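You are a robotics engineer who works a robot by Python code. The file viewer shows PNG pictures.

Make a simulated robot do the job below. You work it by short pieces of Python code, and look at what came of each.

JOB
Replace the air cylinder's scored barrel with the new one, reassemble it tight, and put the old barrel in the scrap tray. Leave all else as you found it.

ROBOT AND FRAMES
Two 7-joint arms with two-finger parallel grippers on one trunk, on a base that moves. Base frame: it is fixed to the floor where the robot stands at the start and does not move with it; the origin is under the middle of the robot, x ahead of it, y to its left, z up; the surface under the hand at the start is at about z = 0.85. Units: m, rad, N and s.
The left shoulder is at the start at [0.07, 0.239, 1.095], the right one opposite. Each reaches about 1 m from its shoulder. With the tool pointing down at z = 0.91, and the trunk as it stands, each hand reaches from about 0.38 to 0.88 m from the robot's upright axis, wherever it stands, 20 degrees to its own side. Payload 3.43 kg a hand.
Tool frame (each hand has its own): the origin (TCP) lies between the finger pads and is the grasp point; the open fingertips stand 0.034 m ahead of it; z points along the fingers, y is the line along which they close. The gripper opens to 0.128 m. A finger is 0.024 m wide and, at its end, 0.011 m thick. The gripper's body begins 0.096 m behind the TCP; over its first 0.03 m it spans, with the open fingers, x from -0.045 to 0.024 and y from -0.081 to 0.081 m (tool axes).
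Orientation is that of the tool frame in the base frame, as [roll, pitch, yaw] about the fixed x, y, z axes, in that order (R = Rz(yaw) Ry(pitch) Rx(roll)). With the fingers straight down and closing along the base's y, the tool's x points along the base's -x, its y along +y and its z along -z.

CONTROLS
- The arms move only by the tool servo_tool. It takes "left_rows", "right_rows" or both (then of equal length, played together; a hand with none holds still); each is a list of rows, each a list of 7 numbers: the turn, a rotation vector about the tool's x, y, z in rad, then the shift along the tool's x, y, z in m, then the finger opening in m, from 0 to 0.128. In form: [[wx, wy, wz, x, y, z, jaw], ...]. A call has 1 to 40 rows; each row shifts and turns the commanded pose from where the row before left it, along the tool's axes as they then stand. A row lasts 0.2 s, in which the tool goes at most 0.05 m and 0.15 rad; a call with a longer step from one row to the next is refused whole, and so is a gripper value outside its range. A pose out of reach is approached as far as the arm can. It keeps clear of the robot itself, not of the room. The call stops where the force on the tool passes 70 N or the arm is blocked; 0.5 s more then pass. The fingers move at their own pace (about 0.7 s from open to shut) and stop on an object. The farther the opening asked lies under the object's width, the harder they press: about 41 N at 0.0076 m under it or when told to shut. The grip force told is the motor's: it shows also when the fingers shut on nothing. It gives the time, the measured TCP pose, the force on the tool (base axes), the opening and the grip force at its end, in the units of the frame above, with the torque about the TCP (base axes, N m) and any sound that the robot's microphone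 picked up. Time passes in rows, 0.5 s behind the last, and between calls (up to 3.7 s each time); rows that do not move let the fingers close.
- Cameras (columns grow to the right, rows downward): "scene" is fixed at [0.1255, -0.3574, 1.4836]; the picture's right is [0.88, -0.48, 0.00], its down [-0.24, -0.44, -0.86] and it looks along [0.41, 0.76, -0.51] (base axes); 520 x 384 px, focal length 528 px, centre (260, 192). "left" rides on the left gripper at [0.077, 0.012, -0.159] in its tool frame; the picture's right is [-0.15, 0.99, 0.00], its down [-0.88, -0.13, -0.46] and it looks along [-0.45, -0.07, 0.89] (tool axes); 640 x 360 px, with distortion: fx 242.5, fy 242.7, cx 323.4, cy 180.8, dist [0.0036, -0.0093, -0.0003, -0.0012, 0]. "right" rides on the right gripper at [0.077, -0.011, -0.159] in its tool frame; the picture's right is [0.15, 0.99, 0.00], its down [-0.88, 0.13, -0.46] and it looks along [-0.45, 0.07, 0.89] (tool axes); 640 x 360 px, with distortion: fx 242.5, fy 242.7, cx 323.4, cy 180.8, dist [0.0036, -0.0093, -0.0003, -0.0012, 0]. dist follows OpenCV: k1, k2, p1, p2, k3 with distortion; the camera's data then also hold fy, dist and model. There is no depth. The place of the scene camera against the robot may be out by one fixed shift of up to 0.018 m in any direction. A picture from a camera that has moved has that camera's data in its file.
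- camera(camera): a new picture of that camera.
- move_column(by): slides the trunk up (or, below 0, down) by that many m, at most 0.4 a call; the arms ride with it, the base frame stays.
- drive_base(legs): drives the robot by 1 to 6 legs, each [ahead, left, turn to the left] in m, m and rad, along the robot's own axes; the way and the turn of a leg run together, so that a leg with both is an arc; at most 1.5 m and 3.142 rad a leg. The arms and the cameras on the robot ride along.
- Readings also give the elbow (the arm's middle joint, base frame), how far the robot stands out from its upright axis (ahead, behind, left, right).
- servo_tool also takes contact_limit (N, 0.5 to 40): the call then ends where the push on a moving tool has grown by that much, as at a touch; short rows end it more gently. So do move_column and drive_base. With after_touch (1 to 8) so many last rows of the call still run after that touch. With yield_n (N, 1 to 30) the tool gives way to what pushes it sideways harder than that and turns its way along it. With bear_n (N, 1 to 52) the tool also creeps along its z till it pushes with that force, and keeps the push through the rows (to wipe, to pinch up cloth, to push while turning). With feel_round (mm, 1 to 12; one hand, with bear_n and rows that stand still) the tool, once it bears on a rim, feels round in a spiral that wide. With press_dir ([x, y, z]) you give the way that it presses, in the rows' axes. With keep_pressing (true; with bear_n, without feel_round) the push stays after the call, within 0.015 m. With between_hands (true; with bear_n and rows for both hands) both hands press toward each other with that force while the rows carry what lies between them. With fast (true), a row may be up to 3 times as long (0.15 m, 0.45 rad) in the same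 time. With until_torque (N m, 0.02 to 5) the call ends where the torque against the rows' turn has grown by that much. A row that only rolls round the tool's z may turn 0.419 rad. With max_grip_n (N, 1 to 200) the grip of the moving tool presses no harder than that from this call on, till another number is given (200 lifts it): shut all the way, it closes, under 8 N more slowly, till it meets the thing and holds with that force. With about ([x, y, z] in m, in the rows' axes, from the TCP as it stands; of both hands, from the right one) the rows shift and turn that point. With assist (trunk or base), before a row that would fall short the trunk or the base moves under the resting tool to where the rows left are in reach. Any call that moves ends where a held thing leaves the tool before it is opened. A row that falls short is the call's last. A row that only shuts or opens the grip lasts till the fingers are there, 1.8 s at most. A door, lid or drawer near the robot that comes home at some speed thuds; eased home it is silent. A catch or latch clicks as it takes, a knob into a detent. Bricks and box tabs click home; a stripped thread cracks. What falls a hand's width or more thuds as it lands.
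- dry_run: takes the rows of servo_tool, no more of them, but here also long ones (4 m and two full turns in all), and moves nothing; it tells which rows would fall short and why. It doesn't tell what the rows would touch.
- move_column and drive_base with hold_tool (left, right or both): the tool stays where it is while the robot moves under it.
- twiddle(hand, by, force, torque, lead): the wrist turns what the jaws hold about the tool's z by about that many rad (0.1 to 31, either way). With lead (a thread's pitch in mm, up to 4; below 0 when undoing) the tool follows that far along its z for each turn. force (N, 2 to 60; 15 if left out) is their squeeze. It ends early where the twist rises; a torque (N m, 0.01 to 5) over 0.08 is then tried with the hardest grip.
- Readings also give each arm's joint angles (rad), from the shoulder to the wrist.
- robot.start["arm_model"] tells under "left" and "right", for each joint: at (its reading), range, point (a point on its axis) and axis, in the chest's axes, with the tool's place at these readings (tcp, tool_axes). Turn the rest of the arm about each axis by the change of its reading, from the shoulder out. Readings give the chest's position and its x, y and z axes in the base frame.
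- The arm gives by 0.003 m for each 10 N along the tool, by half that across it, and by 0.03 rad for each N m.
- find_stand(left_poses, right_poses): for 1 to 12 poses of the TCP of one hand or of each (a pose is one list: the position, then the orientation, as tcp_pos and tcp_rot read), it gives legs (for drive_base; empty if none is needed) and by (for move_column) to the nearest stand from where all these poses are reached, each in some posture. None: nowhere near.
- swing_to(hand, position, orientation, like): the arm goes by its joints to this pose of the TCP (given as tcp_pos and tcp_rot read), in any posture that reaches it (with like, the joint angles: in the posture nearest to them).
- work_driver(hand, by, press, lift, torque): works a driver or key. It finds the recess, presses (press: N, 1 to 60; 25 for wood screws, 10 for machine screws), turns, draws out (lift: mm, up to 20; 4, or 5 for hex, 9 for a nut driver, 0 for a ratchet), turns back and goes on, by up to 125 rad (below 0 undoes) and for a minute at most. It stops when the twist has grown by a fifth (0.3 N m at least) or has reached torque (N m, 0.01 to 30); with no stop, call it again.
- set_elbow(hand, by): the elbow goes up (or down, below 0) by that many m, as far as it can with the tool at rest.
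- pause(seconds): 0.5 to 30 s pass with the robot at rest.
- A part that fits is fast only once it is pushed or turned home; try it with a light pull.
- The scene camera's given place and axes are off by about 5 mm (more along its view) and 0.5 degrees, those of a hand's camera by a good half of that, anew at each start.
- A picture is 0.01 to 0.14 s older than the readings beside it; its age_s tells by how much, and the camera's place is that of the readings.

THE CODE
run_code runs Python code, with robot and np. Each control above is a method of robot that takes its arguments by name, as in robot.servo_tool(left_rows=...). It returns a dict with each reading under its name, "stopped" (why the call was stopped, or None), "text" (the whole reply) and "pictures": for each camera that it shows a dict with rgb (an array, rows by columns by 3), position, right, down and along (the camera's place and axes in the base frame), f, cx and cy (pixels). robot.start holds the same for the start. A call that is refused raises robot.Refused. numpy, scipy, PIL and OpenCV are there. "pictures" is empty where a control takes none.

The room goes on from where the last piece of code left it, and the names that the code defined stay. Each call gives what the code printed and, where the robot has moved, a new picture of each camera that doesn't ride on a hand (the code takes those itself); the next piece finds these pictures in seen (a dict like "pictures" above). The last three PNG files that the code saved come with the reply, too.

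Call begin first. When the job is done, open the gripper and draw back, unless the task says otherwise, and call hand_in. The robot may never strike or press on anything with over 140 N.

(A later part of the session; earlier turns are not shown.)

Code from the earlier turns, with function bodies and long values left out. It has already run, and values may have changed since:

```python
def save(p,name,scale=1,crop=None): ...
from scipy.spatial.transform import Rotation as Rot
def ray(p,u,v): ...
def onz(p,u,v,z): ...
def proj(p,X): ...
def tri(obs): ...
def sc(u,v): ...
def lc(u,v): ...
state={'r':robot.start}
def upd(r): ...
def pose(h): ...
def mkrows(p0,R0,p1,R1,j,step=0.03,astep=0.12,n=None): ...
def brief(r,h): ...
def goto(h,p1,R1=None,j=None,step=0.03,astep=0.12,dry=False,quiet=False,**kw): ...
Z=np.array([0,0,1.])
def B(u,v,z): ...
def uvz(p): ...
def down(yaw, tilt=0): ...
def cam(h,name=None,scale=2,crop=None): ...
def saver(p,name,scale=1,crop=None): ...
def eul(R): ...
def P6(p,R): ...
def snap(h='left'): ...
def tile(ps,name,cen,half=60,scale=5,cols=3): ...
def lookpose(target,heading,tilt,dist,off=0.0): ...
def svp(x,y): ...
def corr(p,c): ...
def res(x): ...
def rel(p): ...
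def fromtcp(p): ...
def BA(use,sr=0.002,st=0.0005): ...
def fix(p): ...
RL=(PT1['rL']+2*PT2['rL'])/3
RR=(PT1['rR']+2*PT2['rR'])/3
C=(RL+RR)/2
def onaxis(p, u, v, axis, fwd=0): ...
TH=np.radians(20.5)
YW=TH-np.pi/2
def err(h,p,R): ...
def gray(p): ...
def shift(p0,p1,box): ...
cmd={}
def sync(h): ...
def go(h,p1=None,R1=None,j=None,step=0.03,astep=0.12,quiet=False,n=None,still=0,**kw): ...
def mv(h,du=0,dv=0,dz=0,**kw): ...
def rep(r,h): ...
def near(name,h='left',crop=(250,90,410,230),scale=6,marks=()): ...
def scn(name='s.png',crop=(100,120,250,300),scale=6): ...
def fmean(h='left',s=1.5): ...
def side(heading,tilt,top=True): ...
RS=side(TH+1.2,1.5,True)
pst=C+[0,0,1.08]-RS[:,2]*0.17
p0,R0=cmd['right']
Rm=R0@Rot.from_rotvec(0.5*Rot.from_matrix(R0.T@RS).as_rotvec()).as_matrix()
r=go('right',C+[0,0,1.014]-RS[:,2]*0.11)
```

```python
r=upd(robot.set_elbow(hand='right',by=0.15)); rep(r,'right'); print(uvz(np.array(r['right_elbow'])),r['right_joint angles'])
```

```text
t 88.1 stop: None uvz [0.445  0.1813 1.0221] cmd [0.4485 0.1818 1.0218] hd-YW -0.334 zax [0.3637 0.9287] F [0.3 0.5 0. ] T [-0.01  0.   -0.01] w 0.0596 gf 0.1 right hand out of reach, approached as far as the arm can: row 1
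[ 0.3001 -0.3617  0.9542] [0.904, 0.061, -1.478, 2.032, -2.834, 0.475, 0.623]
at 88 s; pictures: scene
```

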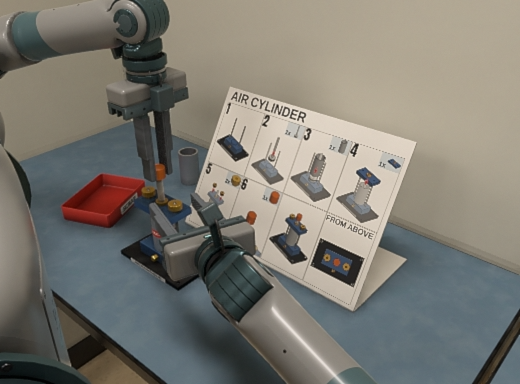

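```python
sync('right')
r=go('right',C+[0,0,1.014]-RS[:,2]*0.065,RS,j=0.035,step=0.015); print(uvz(np.array(r['right_elbow'])),r['right_joint angles'])
r=go('right',C+[0,0,1.013]-RS[:,2]*0.022,RS,step=0.01,contact_limit=5); print(uvz(np.array(r['right_elbow'])),r['right_joint angles'])
p=near('a.png','right',crop=(240,50,420,240),scale=5,marks=[C+[0,0,1.053],RL,RR,C+[0,0,0.983]])
p=near('b.png')
```

```text
t 89.4 stop: None uvz [0.466  0.2247 1.0182] cmd [0.4648 0.2236 1.0186] hd-YW -0.448 zax [0.3586 0.9306] F [-0.3  0.2 -0.6] T [0.02 0.03 0.  ] w 0.035 gf 0.1 
[ 0.3032 -0.3159  0.9439] [0.859, -0.044, -1.442, 1.906, -2.747, 0.464, 0.494]
t 91.8 stop: None uvz [0.4825 0.2638 1.0155] cmd [0.4803 0.2636 1.0146] hd-YW -0.448 zax [0.3604 0.9299] F [-0.2  0.4  0. ] T [-0.    0.02  0.03] w 0.035 gf 0.1 
[ 0.2984 -0.2659  0.9285] [0.791, -0.15, -1.386, 1.778, -2.639, 0.471, 0.297]
at 92 s; pictures: scene, a.png, b.png
```

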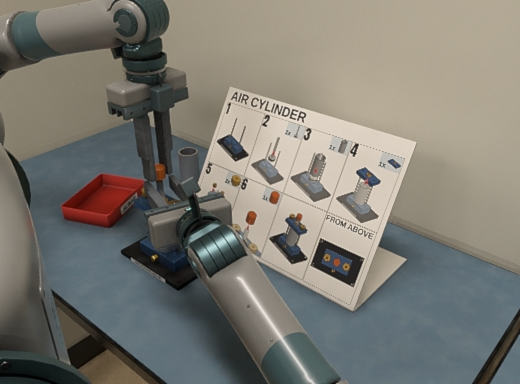

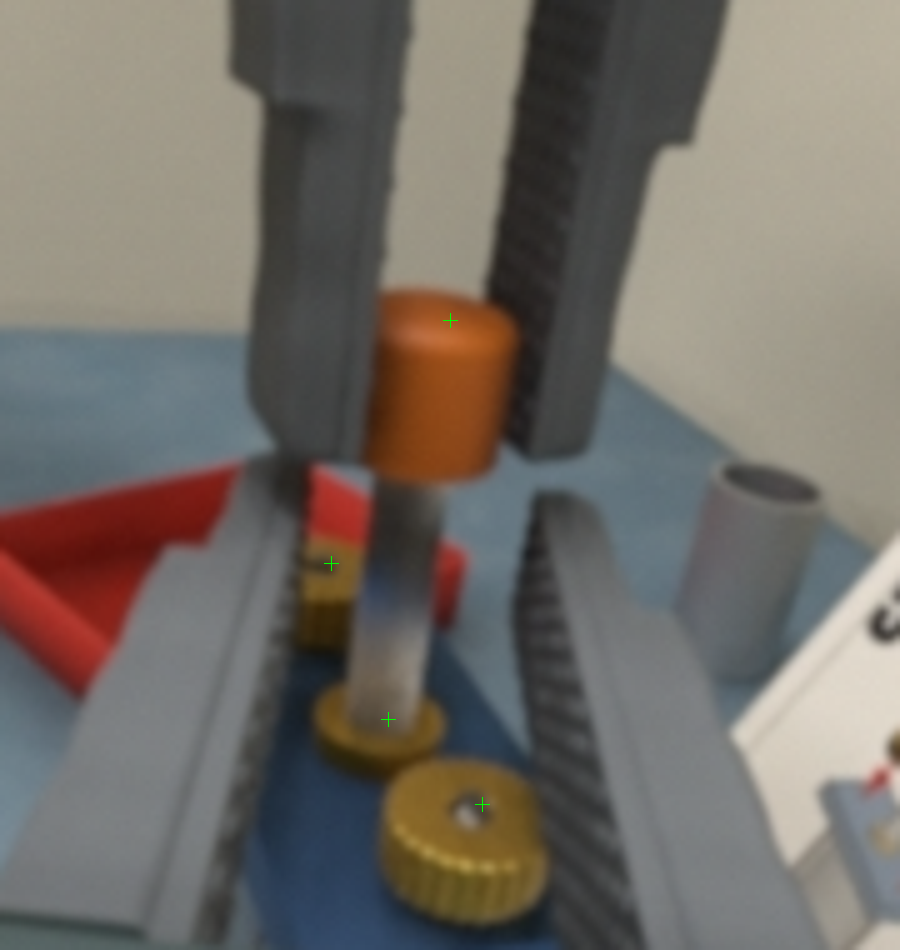

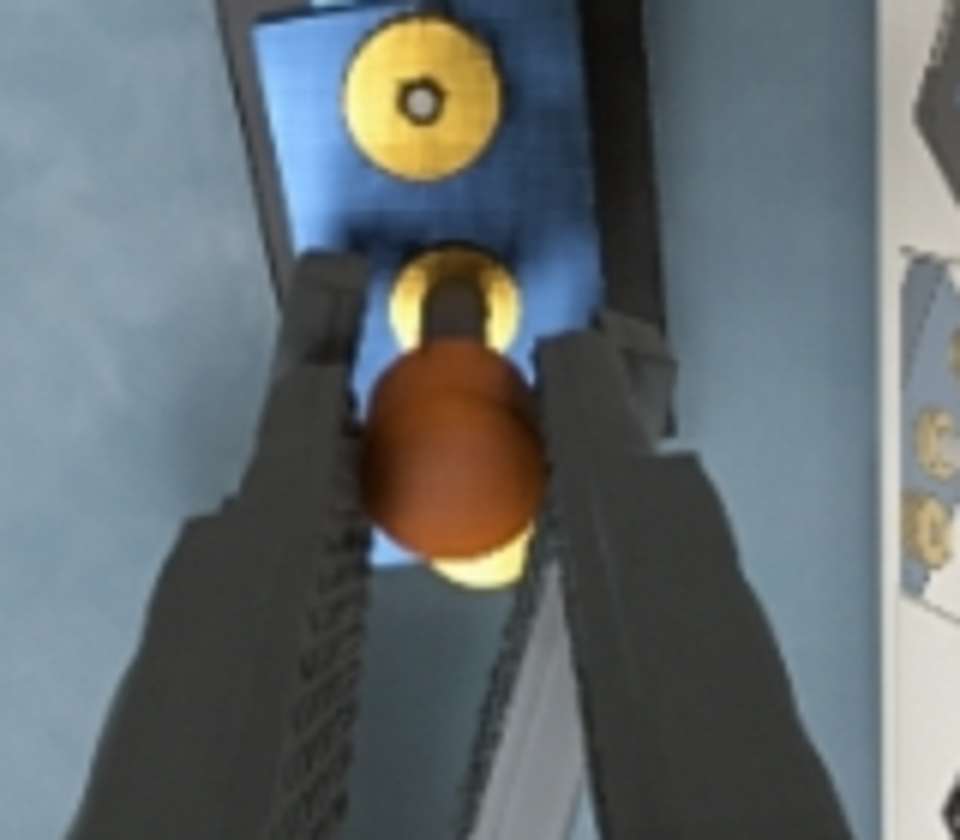

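```python
r=upd(robot.set_elbow(hand='right',by=0.03)); rep(r,'right'); print(uvz(np.array(r['right_elbow'])),r['right_joint angles'])
r=go('right',cmd['right'][0]-RS[:,1]*0.002-Z*0.001,j=0.02)
p=near('a.png','right',crop=(240,50,420,240),scale=5)
r=go('right',j=0.0,still=2,max_grip_n=200); rep(r,'left')
print(fmean('right'),fmean('left'),uvz(np.array(r['right_elbow'])))
p=near('b.png','right',crop=(240,50,420,240),scale=5)
```

```text
t 92.8 stop: None uvz [0.4824 0.264  1.0154] cmd [0.4803 0.2636 1.0146] hd-YW -0.468 zax [0.3642 0.9286] F [ 0.1  0.2 -0.3] T [-0.01  0.01  0.02] w 0.035 gf 0.0 
[ 0.3218 -0.2782  0.9541] [0.892, -0.136, -1.478, 1.78, -2.805, 0.422, 0.569]
t 93.8 stop: None uvz [0.4797 0.2644 1.0137] cmd [0.4784 0.2643 1.0136] hd-YW -0.437 zax [0.3616 0.9299] F [0.5 0.4 1. ] T [-0.04  0.01  0.01] w 0.0198 gf 0.0 
t 94.8 stop: None uvz [0.4809 0.2655 1.014 ] cmd [0.4784 0.2643 1.0136] hd-YW -0.415 zax [0.3626 0.9295] F [-0.3 -0.6 -0.3] T [ 0.   -0.11  0.04] w 0.0111 gf 40.7 
t 94.8 stop: None uvz [0.4873 0.2837 1.0684] cmd [0.4883 0.2841 1.068 ] hd-YW 0.001 zax [ 0.0036 -0.006 ] F [ 2.  -0.1 -2.5] T [ 0.04 -0.05  0.  ] w 0.0238 gf 24.0 
(array([-2.0362, -0.3063,  0.6   ]), array([ 0.013 , -0.0796,  0.06  ])) (array([ 2.2586,  0.3299, -1.4   ]), array([ 0.0047, -0.0445,  0.02  ])) [ 0.3174 -0.2789  0.9548]
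at 98 s; pictures: scene, a.png, b.png
```

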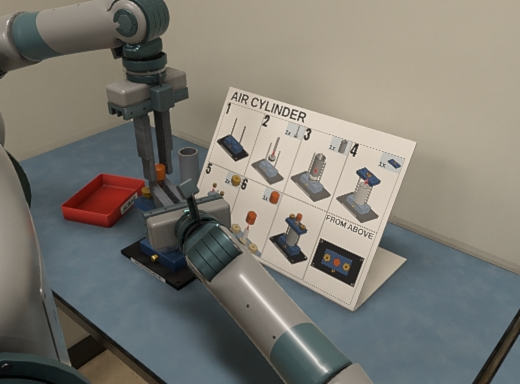

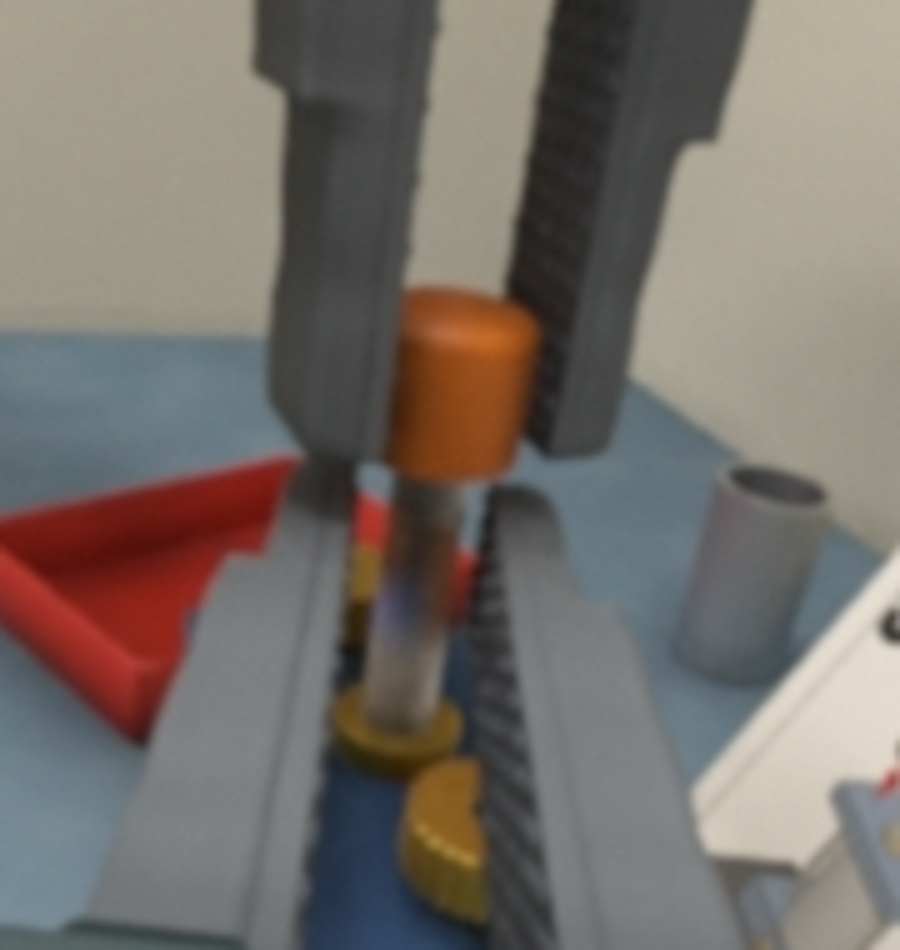

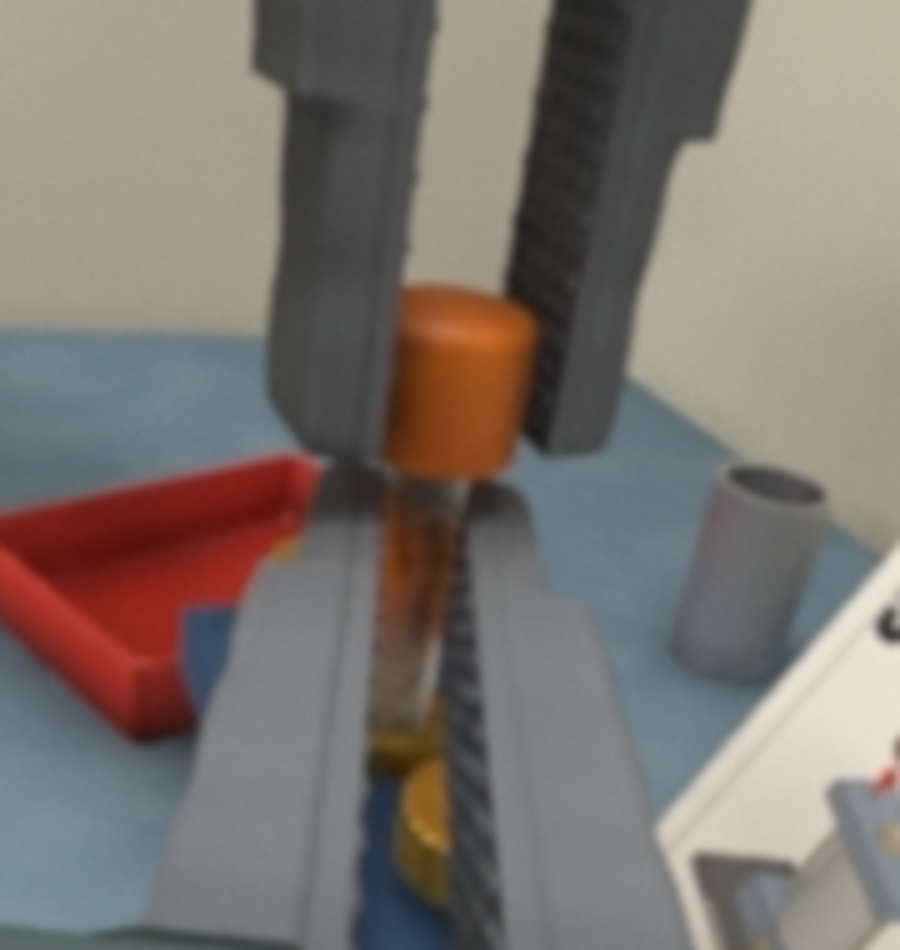

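```python
r=go('left',j=0.0,still=2,max_grip_n=200)
for i in range(8):
    r=mv('left',dz=0.001,still=3)
    print('    right',uvz(np.array(r['right_tcp_pos'])),uvz(np.array(r['right_contact_force'])).round(1))
    if r['stopped'] or r['left_contact_force'][2]<-16: break
p=near('b.png','right',crop=(240,50,420,240),scale=5)
```

```text
t 98.5 stop: None uvz [0.4872 0.2837 1.0684] cmd [0.4883 0.2841 1.068 ] hd-YW 0.001 zax [ 0.0036 -0.006 ] F [ 2.6 -0.8 -2.8] T [ 0.04 -0.08  0.03] w 0.0238 gf 39.7 
t 99.4 stop: None uvz [0.4872 0.2837 1.0684] cmd [0.4883 0.2841 1.069 ] hd-YW 0.001 zax [ 0.0036 -0.006 ] F [ 3.4 -0.5 -2.1] T [ 0.   -0.11 -0.02] w 0.0238 gf 40.4 
    right [0.4808 0.2655 1.014 ] [-0.6 -0.8  0.9]
t 100.3 stop: None uvz [0.489  0.2849 1.0696] cmd [0.4883 0.2841 1.07  ] hd-YW -0.001 zax [ 0.0036 -0.006 ] F [ 1.6 -0.3 -4.2] T [-0.04 -0.07 -0.01] w 0.0238 gf 39.9 
    right [0.4808 0.2654 1.0144] [ 1.3 -0.6  2.3]
t 101.2 stop: None uvz [0.4892 0.2846 1.0698] cmd [0.4883 0.2841 1.071 ] hd-YW -0.001 zax [ 0.0016 -0.004 ] F [ 0.2  2.  -5.4] T [ 0.04 -0.08 -0.02] w 0.0238 gf 40.1 
    right [0.4808 0.2653 1.0145] [ 2.6 -2.2  2.6]
t 102.1 stop: None uvz [0.4872 0.2844 1.0707] cmd [0.4883 0.2841 1.072 ] hd-YW 0.001 zax [ 0.0016 -0.004 ] F [ 0.1  1.  -6.5] T [ 0.1   0.03 -0.01] w 0.0238 gf 40.6 
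    right [0.4801 0.2638 1.0154] [ 2.  -1.1  4.4]
t 103.0 stop: None uvz [0.4884 0.2843 1.0709] cmd [0.4883 0.2841 1.073 ] hd-YW 0.004 zax [-0.0026 -0.005 ] F [-2.4 -0.3 -9.1] T [0.03 0.08 0.  ] w 0.0238 gf 39.9 
    right [0.4808 0.2638 1.0159] [ 3.1 -1.2  7.2]
t 103.9 stop: None uvz [0.4879 0.2844 1.0718] cmd [0.4883 0.2841 1.074 ] hd-YW 0.004 zax [-0.0026 -0.005 ] F [-2.5  0.3 -9.4] T [-0.02  0.08 -0.03] w 0.0238 gf 40.3 
    right [0.48   0.2628 1.0177] [ 2.7 -1.4  7.6]
t 104.8 stop: None uvz [0.4879 0.2844 1.0719] cmd [0.4883 0.2841 1.075 ] hd-YW 0.004 zax [-0.0026 -0.005 ] F [ -3.6   0.5 -10.2] T [0.02 0.08 0.  ] w 0.0238 gf 40.7 
    right [0.48   0.2628 1.0177] [ 3.2 -0.8  7.8]
t 105.7 stop: None uvz [0.4893 0.285  1.0741] cmd [0.4883 0.2841 1.076 ] hd-YW 0.004 zax [-0.0026 -0.005 ] F [-2.8 -0.  -9.9] T [ 0.04  0.08 -0.02] w 0.0238 gf 40.2 
    right [0.4802 0.2629 1.0178] [ 3.5 -1.   7.4]
at 106 s; pictures: scene, b.png
```

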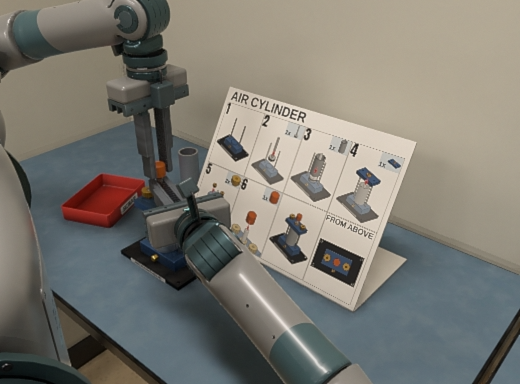

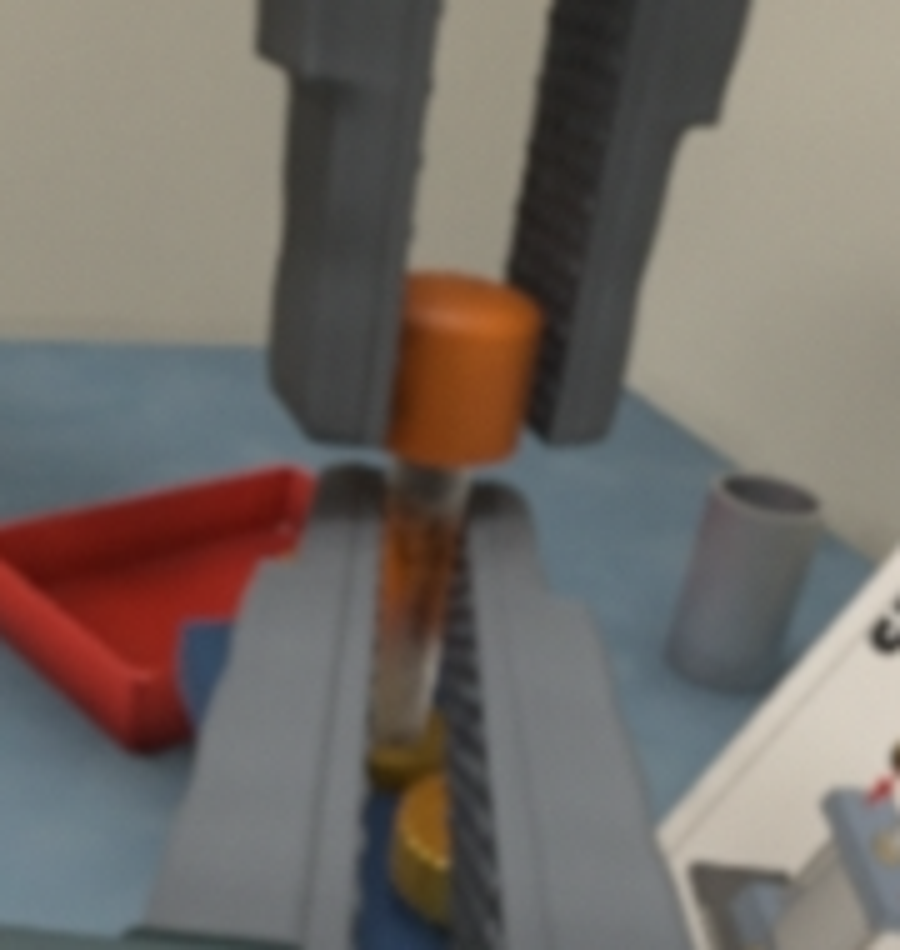

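```python
for i in range(10):
    r=mv('left',dz=0.002,step=0.001,still=2)
    print('    right',uvz(np.array(r['right_tcp_pos'])),uvz(np.array(r['right_contact_force'])).round(1))
    if r['stopped'] or r['left_contact_force'][2]<-18: break
p=near('b.png','right',crop=(240,30,420,220),scale=5)
```

```text
t 106.8 stop: None uvz [0.4886 0.2841 1.0785] cmd [0.4883 0.2841 1.078 ] hd-YW 0.002 zax [ 0.0026 -0.007 ] F [0.  0.3 0.5] T [-0.   -0.04  0.02] w 0.0238 gf 40.2 heard: pop
    right [0.4806 0.2641 1.0128] [ 2.4  0.3 -1.4]
t 107.9 stop: None uvz [0.4897 0.2852 1.0802] cmd [0.4883 0.2841 1.08  ] hd-YW 0.001 zax [ 0.0016 -0.006 ] F [-0.6  0.7 -0.6] T [0.01 0.01 0.01] w 0.0238 gf 39.4 
    right [0.4805 0.2641 1.0133] [ 3.7 -1.2 -1.8]
t 109.0 stop: None uvz [0.4878 0.2844 1.0824] cmd [0.4883 0.2841 1.082 ] hd-YW 0.001 zax [ 0.0016 -0.006 ] F [-0.6  0.2 -0.1] T [-0.02  0.02 -0.02] w 0.0238 gf 39.9 
    right [0.4809 0.2643 1.0141] [ 2.9 -0.6 -2.1]
t 110.1 stop: None uvz [0.4883 0.2849 1.0843] cmd [0.4883 0.2841 1.084 ] hd-YW 0.001 zax [ 0.0016 -0.006 ] F [-0.4 -0.1  0.2] T [-0.02  0.04 -0.01] w 0.0238 gf 40.3 
    right [0.4809 0.2643 1.0141] [ 2.7 -1.6 -3.2]
t 111.2 stop: None uvz [0.4879 0.2842 1.0879] cmd [0.4883 0.2841 1.086 ] hd-YW 0.001 zax [ 0.0016 -0.006 ] F [ 0.2  0.8 -0.3] T [ 0.04 -0.01  0.01] w 0.0238 gf 39.6 
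    right [0.4809 0.2643 1.0141] [ 2.6  0.5 -1.7]
t 112.3 stop: None uvz [0.4872 0.2852 1.0896] cmd [0.4883 0.2841 1.088 ] hd-YW 0.001 zax [ 0.0016 -0.006 ] F [ 0.   0.4 -1.6] T [-0.    0.04 -0.01] w 0.0238 gf 40.3 
    right [0.4809 0.2643 1.0142] [ 2.2 -1.  -2.3]
t 113.4 stop: None uvz [0.4882 0.2835 1.093 ] cmd [0.4883 0.2841 1.09  ] hd-YW 0.001 zax [ 0.0016 -0.006 ] F [-0.8  0.7  0. ] T [ 0.01 -0.04  0.  ] w 0.0238 gf 39.8 
    right [0.4809 0.2643 1.0142] [ 2.2 -0.4 -2.1]
t 114.5 stop: None uvz [0.4884 0.2848 1.0943] cmd [0.4883 0.2841 1.092 ] hd-YW 0.001 zax [ 0.0016 -0.006 ] F [-0.5 -0.  -0.4] T [-0.01  0.03 -0.01] w 0.0238 gf 39.7 
    right [0.4809 0.2643 1.0142] [ 1.9 -1.1 -2.1]
t 115.6 stop: None uvz [0.4879 0.2851 1.0962] cmd [0.4883 0.2841 1.094 ] hd-YW 0.001 zax [ 0.0016 -0.006 ] F [-0.1  0.3 -0.6] T [ 0.01  0.02 -0.02] w 0.0238 gf 40.4 
    right [0.4809 0.2643 1.0142] [ 2.6 -0.2 -2.1]
t 116.9 stop: None uvz [0.4886 0.2848 1.0982] cmd [0.4883 0.2841 1.096 ] hd-YW 0.001 zax [ 0.0016 -0.006 ] F [ 0.4 -0.7 -1.4] T [-0.03  0.01 -0.02] w 0.0238 gf 40.0 
    right [0.4809 0.2643 1.0142] [ 2.4 -1.1 -1.8]
at 117 s; pictures: scene, b.png
```

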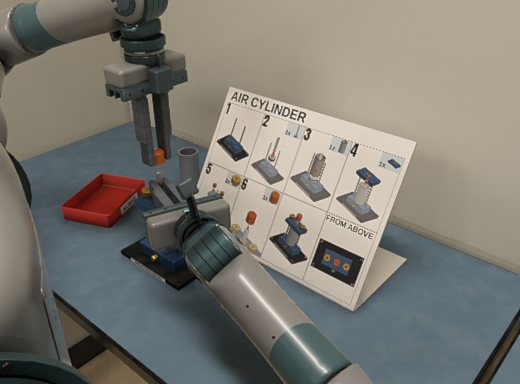

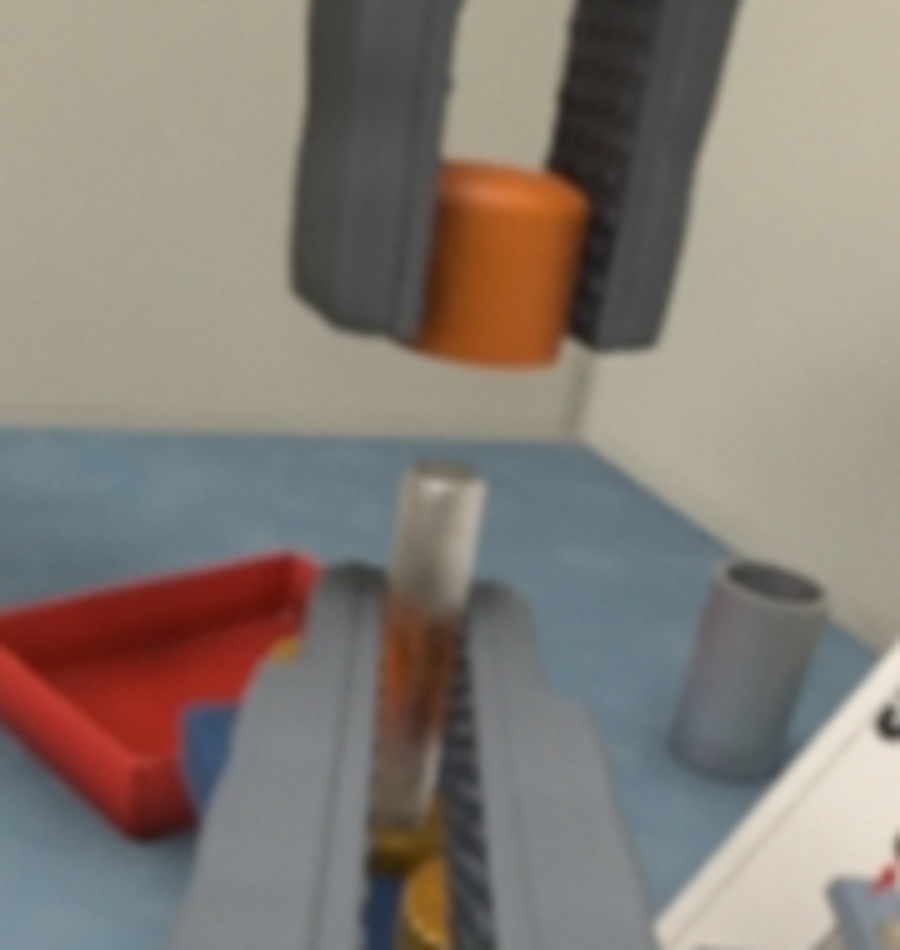

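```python
r=mv('left',dz=0.02)
PO=B(0.40,0.43,0)
goto('left',PO+[0,0,0.885],down(YW),dry=True)
r=go('left',PO+[0,0,1.116],down(YW))
r=go('left',PO+[0,0,0.93],down(YW)); print(r['left_joint angles'],uvz(np.array(r['left_elbow'])))
p=cam('left','l.png',2)
```

```text
t 117.5 stop: None uvz [0.4884 0.2861 1.1186] cmd [0.4883 0.2841 1.116 ] hd-YW 0.001 zax [ 0.0016 -0.006 ] F [-0.5  0.5 -0.3] T [-0.01 -0.04 -0.02] w 0.0238 gf 40.2 
every row is in reach
t 119.3 stop: None uvz [0.4005 0.4324 1.1149] cmd [0.4   0.43  1.116] hd-YW 0.001 zax [ 0.0016 -0.006 ] F [0.6 0.6 0. ] T [ 0.02 -0.02  0.  ] w 0.0238 gf 40.1 
t 121.4 stop: None uvz [0.4    0.4311 0.9295] cmd [0.4  0.43 0.93] hd-YW 0.001 zax [ 0.0016 -0.006 ] F [0.2 0.8 0.7] T [-0.02 -0.02  0.  ] w 0.0238 gf 39.8 
[1.349, 2.047, -1.628, 2.423, 1.443, -1.321, -0.824] [0.1347 0.629  1.2525]
at 121 s; pictures: scene, l.png
```

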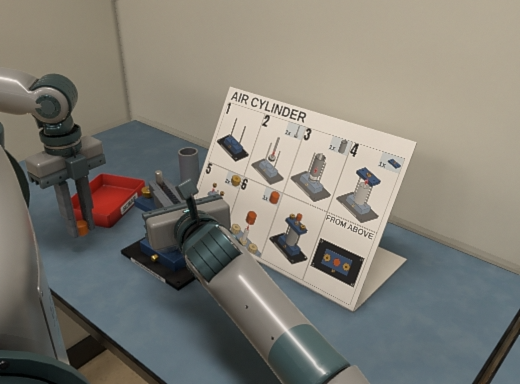

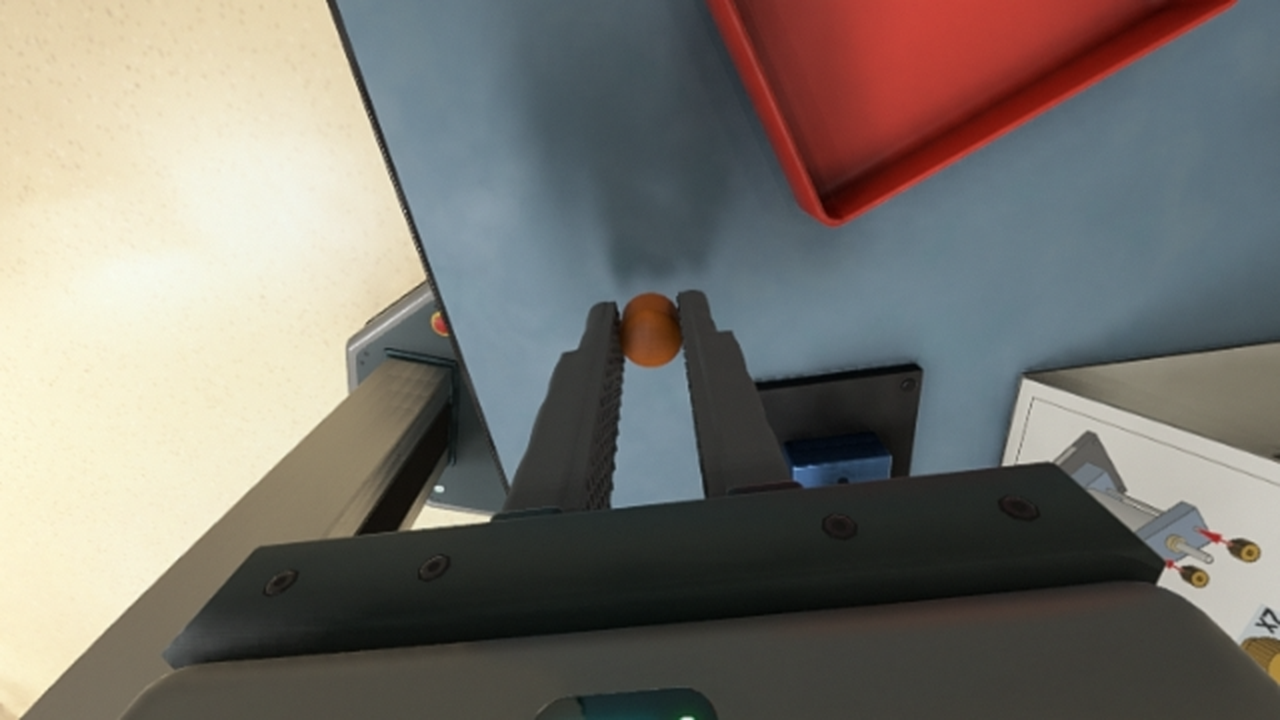

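```python
r=go('left',PO+[0,0,0.897],step=0.015)
r=go('left',PO+[0,0,0.878],step=0.001,contact_limit=3)
print(fmean())
p=near('a.png')
```

```text
t 122.4 stop: None uvz [0.3996 0.4315 0.8982] cmd [0.4   0.43  0.897] hd-YW 0.001 zax [ 0.0016 -0.006 ] F [0.2 0.8 0. ] T [-0.05  0.02  0.01] w 0.0238 gf 40.1 
t 125.7 stop: stopped in row 14 (left hand): the force on the tool changed by as much as was asked; the commanded pose now lies on the row's line, as far along as the tool got uvz [0.4008 0.4301 0.8868] cmd [0.4008 0.4301 0.8868] hd-YW 0.001 zax [ 0.0016 -0.006 ] F [ 0.7 -1.  -0.2] T [0.03 0.01 0.01] w 0.0238 gf 40.2 stopped in row 14 (left hand): the force on the tool changed by as much as was asked; the commanded pose now lies on the row's line, as far along as the tool got
(array([0.6671, 0.0709, 0.4   ]), array([ 0.0187, -0.007 ,  0.03  ]))
at 127 s; pictures: scene, a.png
```

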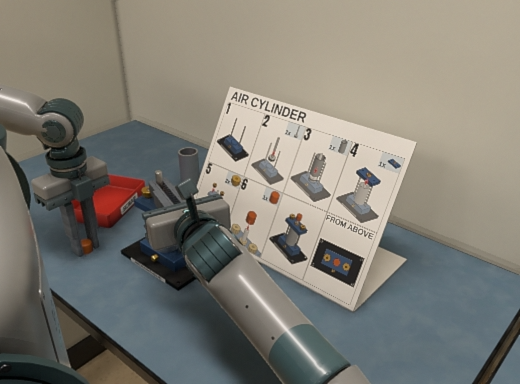

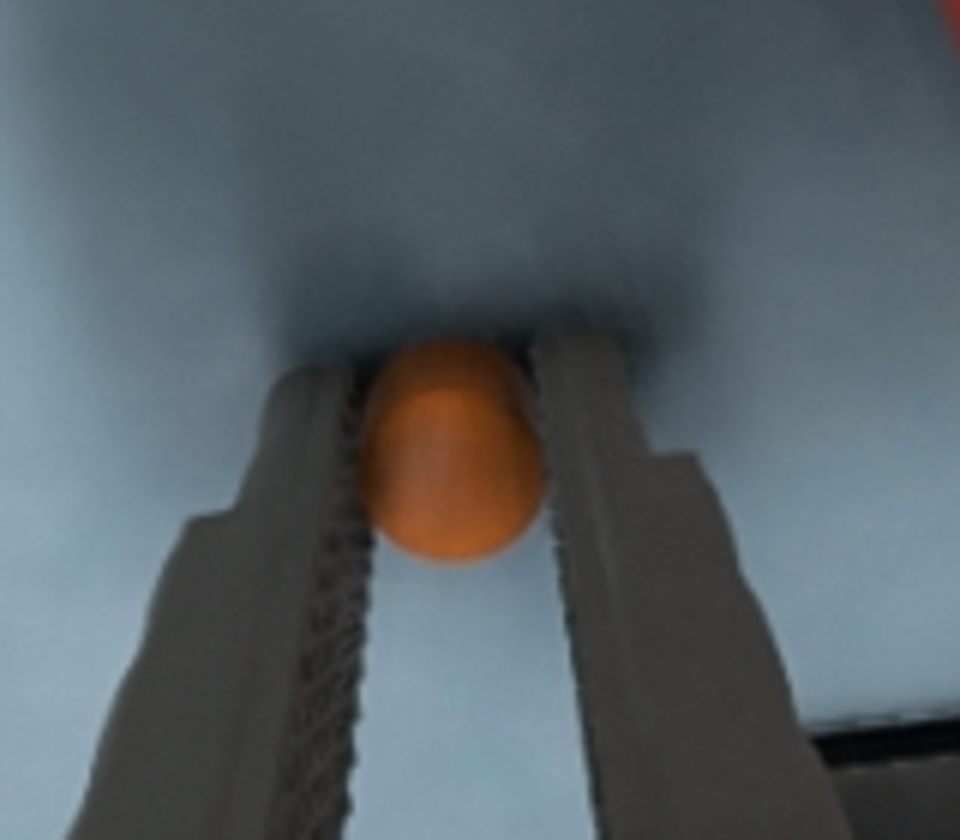

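```python
ORG_ref=p; ORG_pose=(np.array([PO[0],PO[1],0.8868]),down(YW))
r=go('left',j=0.03,still=1); r=go('left',j=0.045,still=1,quiet=True)
ORG_open=snap()
r=mv('left',dz=0.05,step=0.015)
ORG_up=near('b.png')
r=go('left',PO+[0,0,1.11],down(YW))
r=go('left',C+[0,0,1.11],down(YW),j=0.03)
r=go('left',C+[0,0,1.068],down(YW),step=0.01,contact_limit=4)
p=near('a.png',marks=[C+[0,0,1.045],RL,RR]); p=near('c.png','right',crop=(240,30,420,220),scale=5)
```

```text
t 127.9 stop: None uvz [0.4006 0.4301 0.886 ] cmd [0.4008 0.4301 0.8868] hd-YW 0.001 zax [ 0.0016 -0.005 ] F [0.5 0.3 0.5] T [-0.   -0.01 -0.03] w 0.0299 gf 0.1 
t 130.0 stop: None uvz [0.4008 0.4301 0.9359] cmd [0.4008 0.4301 0.9368] hd-YW 0.001 zax [ 0.0016 -0.005 ] F [-0.  -0.1 -0.1] T [-0.    0.02  0.02] w 0.0447 gf 0.0 
t 131.6 stop: None uvz [0.4001 0.4309 1.1107] cmd [0.4  0.43 1.11] hd-YW 0.001 zax [-0.0036  0.001 ] F [-0.2 -0.2  0.5] T [0.01 0.01 0.01] w 0.0447 gf 0.1 
t 133.4 stop: None uvz [0.4888 0.2841 1.1066] cmd [0.4883 0.2841 1.11  ] hd-YW 0.002 zax [-0.0066 -0.    ] F [-0.   1.1  0.5] T [-0.03  0.   -0.01] w 0.0299 gf 0.1 
t 135.7 stop: None uvz [0.4879 0.2829 1.0682] cmd [0.4883 0.2841 1.068 ] hd-YW 0.000 zax [-0.0066 -0.    ] F [-0.2 -0.3 -0.1] T [ 0.   -0.02 -0.01] w 0.0299 gf 0.1
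at 136 s; pictures: scene, b.png, a.png, c.png
```

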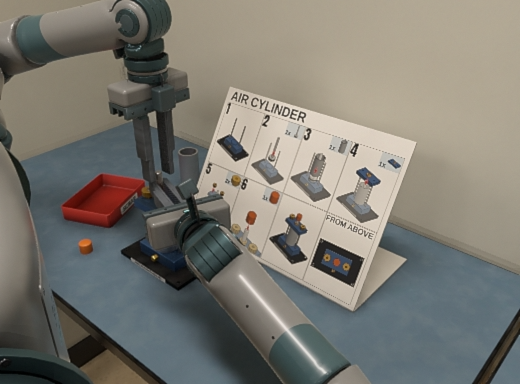

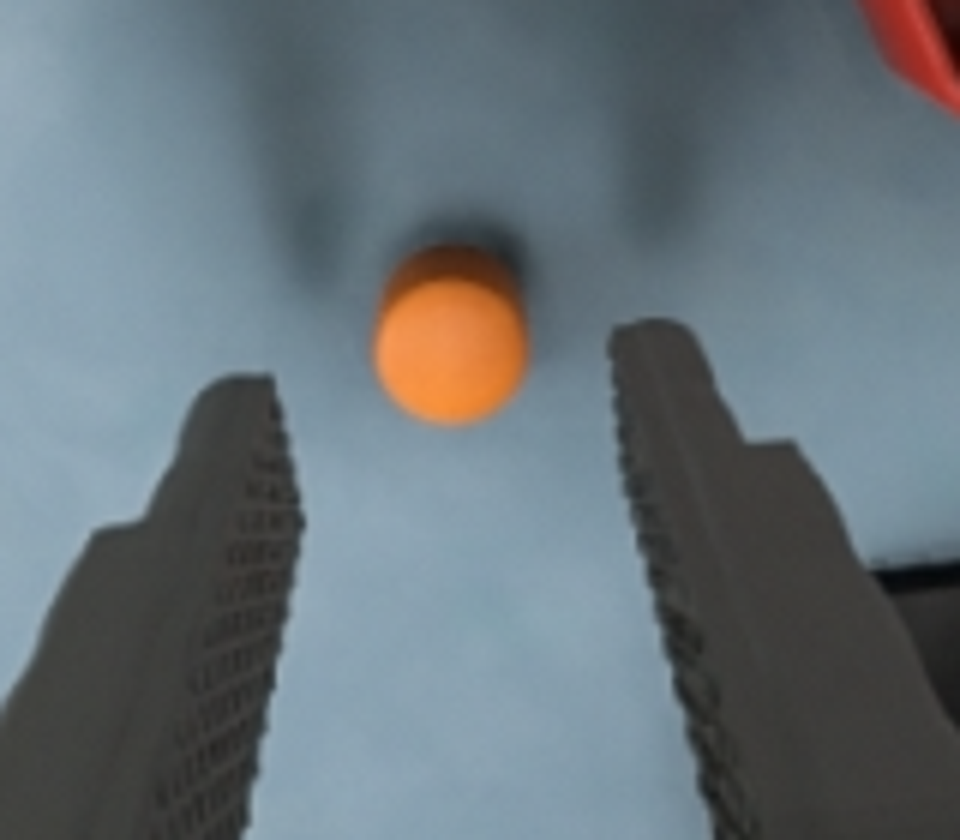

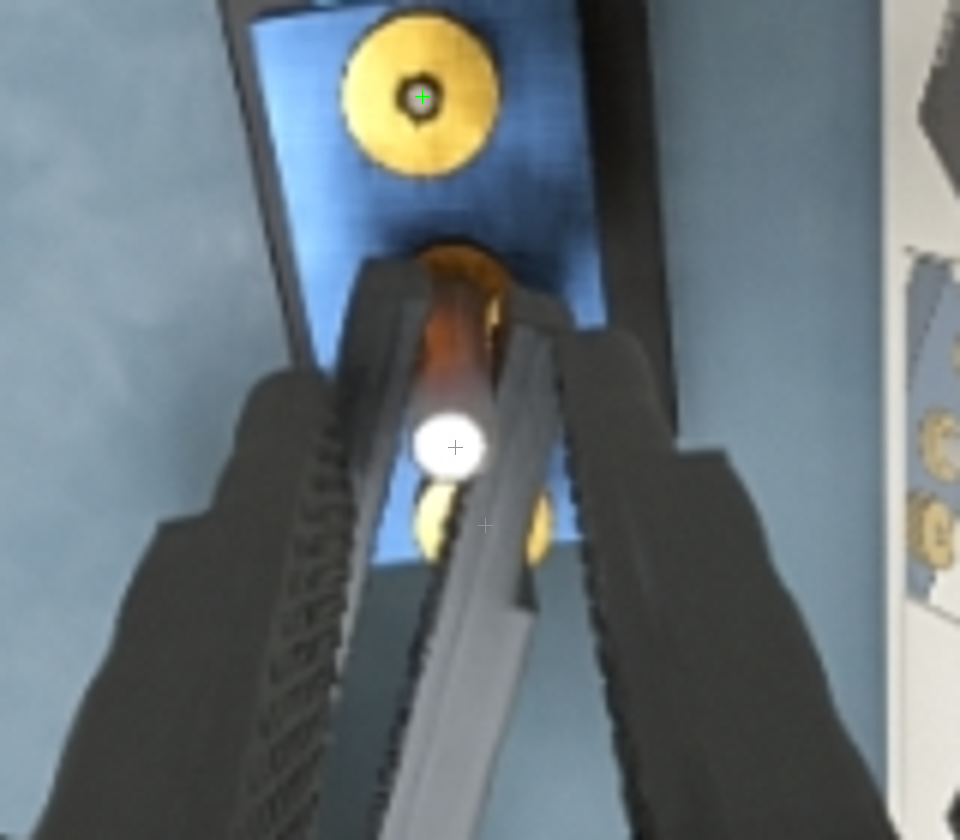

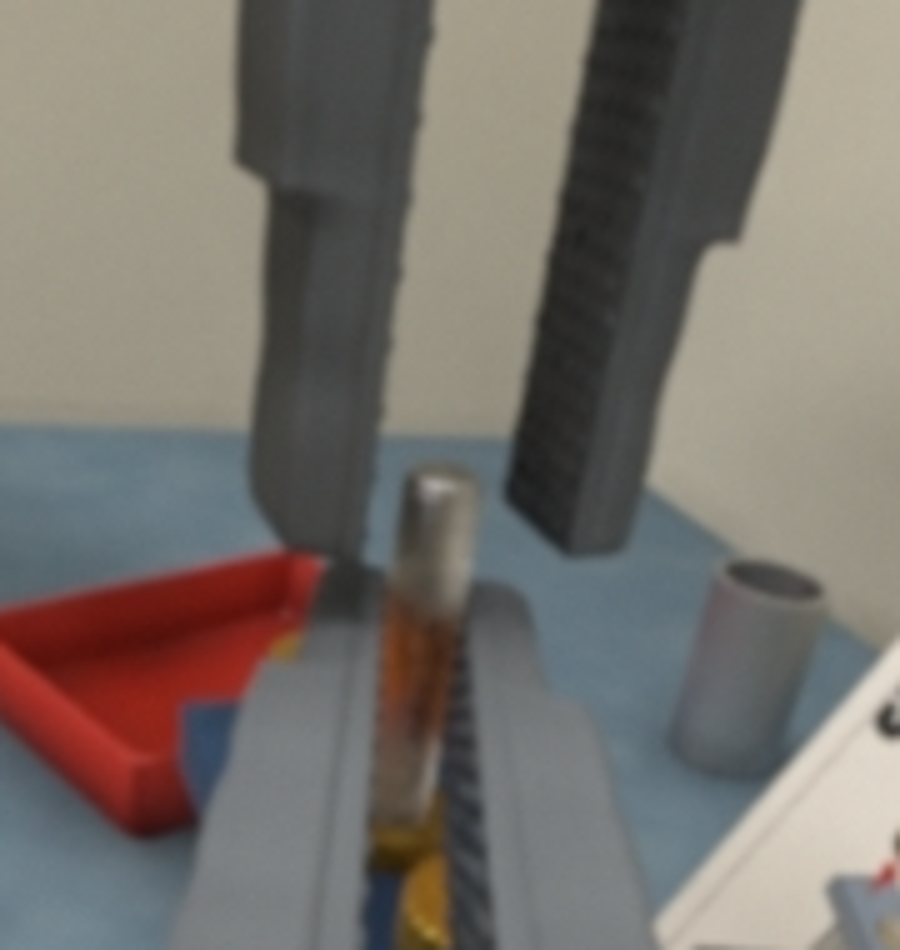

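```python
r=go('left',C+[0,0,1.065]+B(-0.0003,0.0005,0),step=0.002,contact_limit=4)
r=go('left',j=0.0,still=2,max_grip_n=25)
assert 0.009<r['left_grip_width']<0.013
r=go('right',j=0.03,still=2)
r=go('right',cmd['right'][0]-RS[:,2]*0.05+Z*0.003,step=0.015); print(uvz(np.array(r['right_elbow'])),r['right_joint angles'])
r=go('right',cmd['right'][0]-RS[:,2]*0.04+Z*0.03,step=0.02); print(uvz(np.array(r['right_elbow'])),r['right_joint angles'])
r=go('left',cmd['left'][0]-Z*0.022,step=0.005,contact_limit=4)
r=go('left',cmd['left'][0]-Z*0.014,step=0.001,contact_limit=3)
print(fmean())
p=near('c.png','right',crop=(240,60,420,250),scale=5)
```

```text
t 136.6 stop: None uvz [0.4888 0.2846 1.0657] cmd [0.488  0.2846 1.065 ] hd-YW 0.000 zax [-0.0066 -0.    ] F [-0.1  0.5  0.1] T [-0.01  0.    0.01] w 0.0299 gf 0.0 
t 138.6 stop: None uvz [0.4871 0.2835 1.0648] cmd [0.488  0.2846 1.065 ] hd-YW 0.001 zax [-0.0016  0.002 ] F [ 1.9 -0.6 -0.2] T [-0.01 -0.06  0.  ] w 0.0113 gf 19.2 
t 139.6 stop: None uvz [0.4807 0.2625 1.0115] cmd [0.4784 0.2643 1.0136] hd-YW -0.381 zax [0.3644 0.9285] F [-0.5 -0.1  0. ] T [0.   0.   0.01] w 0.0301 gf 0.1 
t 141.8 stop: stopped in row 4 (right hand): the arm was blocked (forearm on something outside); the commanded pose is now the measured one uvz [0.4643 0.2184 1.0242] cmd [0.4643 0.2184 1.0242] hd-YW -0.228 zax [0.3621 0.9293] F [ 0.   0.9 -0.1] T [ 0.07 -0.03 -0.04] w 0.0301 gf 0.0 the right forearm leant on something, up to 55 N | hardest press of base, trunk or arm so far: 54 N | stops so far: 1 | stopped in row 4 (right hand): the arm was blocked (forearm on something outside); the commanded pose is now the measured one
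[ 0.2883 -0.3051  0.9245] [0.794, -0.052, -1.368, 1.923, -2.641, 0.52, 0.314]
t 143.0 stop: None uvz [0.4506 0.1828 1.0557] cmd [0.4498 0.1812 1.057 ] hd-YW -0.228 zax [0.3603 0.9301] F [ 0.3 -0.5  0.4] T [0.02 0.03 0.02] w 0.0301 gf 0.0 the right forearm leant on something, up to 16 N | hardest press of base, trunk or arm so far: 54 N | stops so far: 1
[ 0.2833 -0.3301  0.9268] [0.791, 0.003, -1.29, 2.058, -2.571, 0.623, 0.281]
t 144.5 stop: None uvz [0.4878 0.2841 1.0421] cmd [0.488  0.2846 1.043 ] hd-YW 0.004 zax [ 0.0016 -0.006 ] F [-0.6  3.5  1. ] T [0.04 0.03 0.02] w 0.0111 gf 23.7 hardest press of base, trunk or arm so far: 54 N | stops so far: 1
t 147.2 stop: stopped in row 11 (left hand): the force on the tool changed by as much as was asked; the commanded pose now lies on the row's line, as far along as the tool got uvz [0.4882 0.2833 1.0353] cmd [0.4882 0.2833 1.0353] hd-YW 0.000 zax [ 0.0016 -0.005 ] F [1.6 2.6 1.7] T [ 0.04 -0.03 -0.01] w 0.0111 gf 24.3 hardest press of base, trunk or arm so far: 54 N | stops so far: 1 | stopped in row 11 (left hand): the force on the tool changed by as much as was asked; the commanded pose now lies on the row's line, as far along as the tool got
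(array([1.6476, 2.6936, 1.2   ]), array([ 0.0551, -0.0526,  0.02  ]))
at 149 s; hardest press of base, trunk or arm so far: 54 N; pictures: scene, c.png
```

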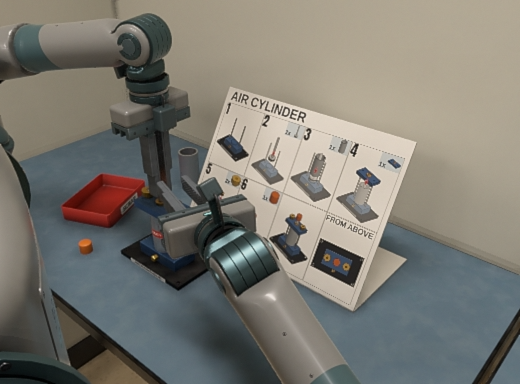

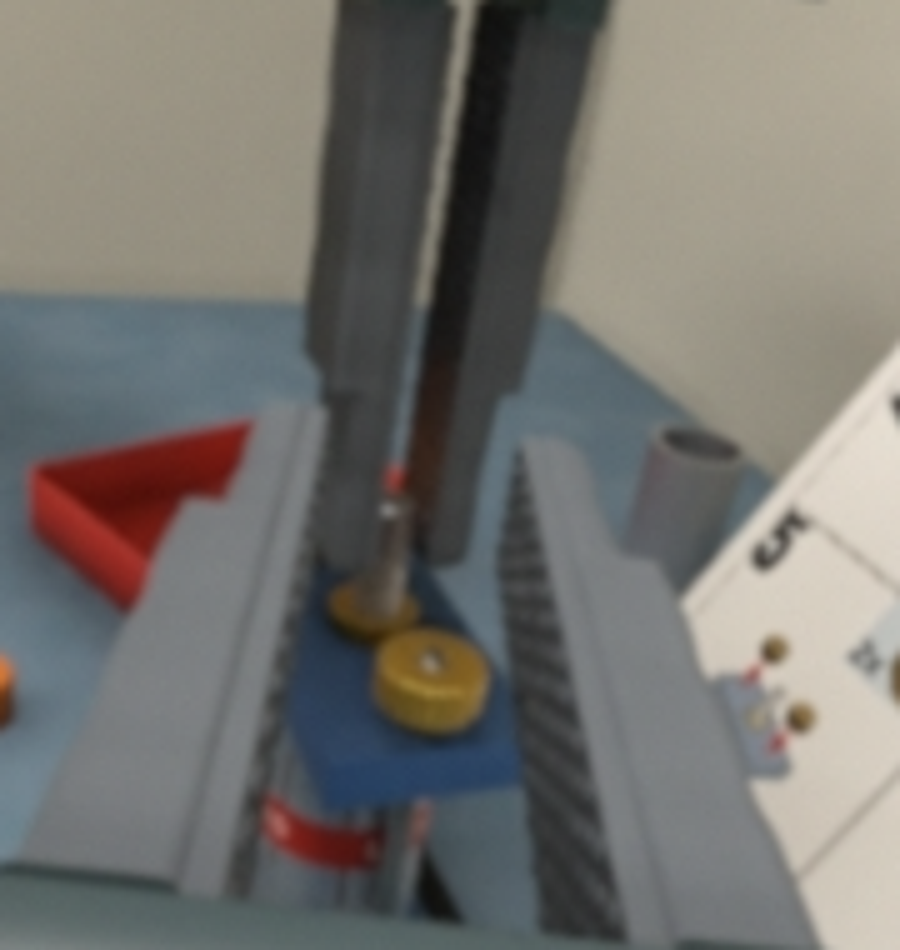

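```python
r=go('left',j=0.035,still=2)
r=upd(robot.move_column(by=0.12)); sync('left'); sync('right'); rep(r,'right'); print(uvz(np.array(r['right_elbow'])),r['right_joint angles'],r['chest position'])
# arm model
AM=robot.start['arm_model']
def fk(h,q,r=None):
    m=AM[h]; r=r or state['r']
    T=np.eye(4); pts=[]
    for i in range(7):
        a=np.array(m['axis'][i]);a/=np.linalg.norm(a);pt=np.array(m['point'][i])
        pts.append((T@np.r_[pt,1])[:3])
        Ri=Rot.from_rotvec(a*(q[i]-m['at'][i])).as_matrix(); Ti=np.eye(4);Ti[:3,:3]=Ri;Ti[:3,3]=pt-Ri@pt; T=T@Ti
    Rc=np.array(r['chest axes']).T; pc=np.array(r['chest position'])
    tcp=(T@np.r_[m['tcp'],1])[:3]; R=T[:3,:3]@np.array(m['tool_axes']).T
    return pc+Rc@tcp,Rc@R,np.array([pc+Rc@p for p in pts])
for h in ('left','right'):
    p,R,pts=fk(h,r[h+'_joint angles']); print(p-pose(h)[0],Rot.from_matrix(R@pose(h)[1].T).as_rotvec()); print(np.array([uvz(x) for x in pts]))
```

```text
t 149.8 stop: None uvz [0.4863 0.2836 1.0346] cmd [0.4882 0.2833 1.0353] hd-YW 0.000 zax [ 0.0016 -0.005 ] F [-0.   0.2 -1.1] T [ 0.    0.01 -0.01] w 0.0352 gf 0.0 hardest press of base, trunk or arm so far: 54 N | stops so far: 1
t 151.9 stop: None uvz [0.4494 0.1837 1.1758] cmd [0.4494 0.1837 1.1758] hd-YW -0.233 zax [0.363 0.929] F [-0.1  0.  -0.6] T [0.   0.01 0.  ] w 0.0301 gf 0.2 hardest press of base, trunk or arm so far: 54 N | stops so far: 1
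[ 0.2792 -0.332   1.0454] [0.789, 0.003, -1.29, 2.056, -2.571, 0.623, 0.279] [0.0039, 0.0032, 1.3376]
[-0.0038 -0.0019  0.0025] [ 0.0027 -0.0048  0.0005]
[[0.1229 0.1293 1.338 ]
 [0.1494 0.2006 1.338 ]
 [0.1978 0.3196 1.3361]
 [0.3404 0.5854 1.3383]
 [0.4066 0.4968 1.3589]
 [0.483  0.2837 1.3929]
 [0.4832 0.2834 1.3379]]
[-0.0022 -0.0016  0.0015] [ 0.0019 -0.0032  0.0016]
[[ 0.0085 -0.1767  1.338 ]
 [-0.0182 -0.248   1.3381]
 [ 0.0672 -0.2804  1.2476]
 [ 0.2834 -0.3287  1.0428]
 [ 0.3269 -0.2315  1.0793]
 [ 0.3615 -0.0364  1.1939]
 [ 0.3813  0.0147  1.19  ]]
at 152 s; hardest press of base, trunk or arm so far: 54 N; pictures: scene
```

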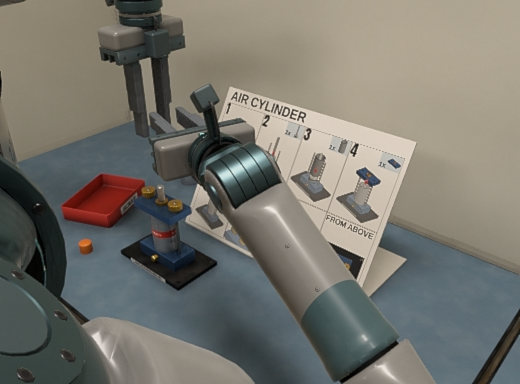

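```python
pm=B(0.53,-0.06,1.31)
p0,R0=cmd['right']
for f in (0.33,0.66,1.0):
    Ri=R0@Rot.from_rotvec(f*Rot.from_matrix(R0.T@Rm).as_rotvec()).as_matrix()
    r=go('right',p0+f*(pm-p0),Ri,j=0.06); print(uvz(np.array(r['right_elbow'])),r['right_joint angles'])
    if r['stopped']: break
```

```text
t 153.1 stop: None uvz [0.4778 0.103  1.2188] cmd [0.476  0.1033 1.2201] hd-YW 0.401 zax [0.1862 0.9437] F [0.6 0.6 0. ] T [ 0.04 -0.01  0.  ] w 0.0602 gf 0.0 hardest press of base, trunk or arm so far: 54 N | stops so far: 1
[ 0.3482 -0.4476  1.2464] [1.349, 0.206, -1.48, 2.023, -1.901, 0.414, -0.031]
t 154.6 stop: None uvz [0.5027 0.0239 1.2649] cmd [0.5026 0.0229 1.2644] hd-YW 0.567 zax [0.0403 0.8719] F [0.3 0.3 0.6] T [-0.02  0.06 -0.04] w 0.0602 gf 0.1 hardest press of base, trunk or arm so far: 54 N | stops so far: 1
[ 0.339  -0.4829  1.3263] [1.527, 0.291, -1.395, 1.868, -1.161, 0.738, -0.792]
t 155.9 stop: None uvz [ 0.533  -0.0618  1.309 ] cmd [ 0.53 -0.06  1.31] hd-YW 0.713 zax [-0.0666  0.7148] F [0.5 0.2 0.1] T [-0.01 -0.01 -0.01] w 0.0602 gf 0.1 hardest press of base, trunk or arm so far: 54 N | stops so far: 1
[ 0.3372 -0.4875  1.3844] [1.665, 0.298, -1.326, 1.621, -0.965, 1.201, -1.164]
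at 156 s; hardest press of base, trunk or arm so far: 54 N; pictures: scene
```

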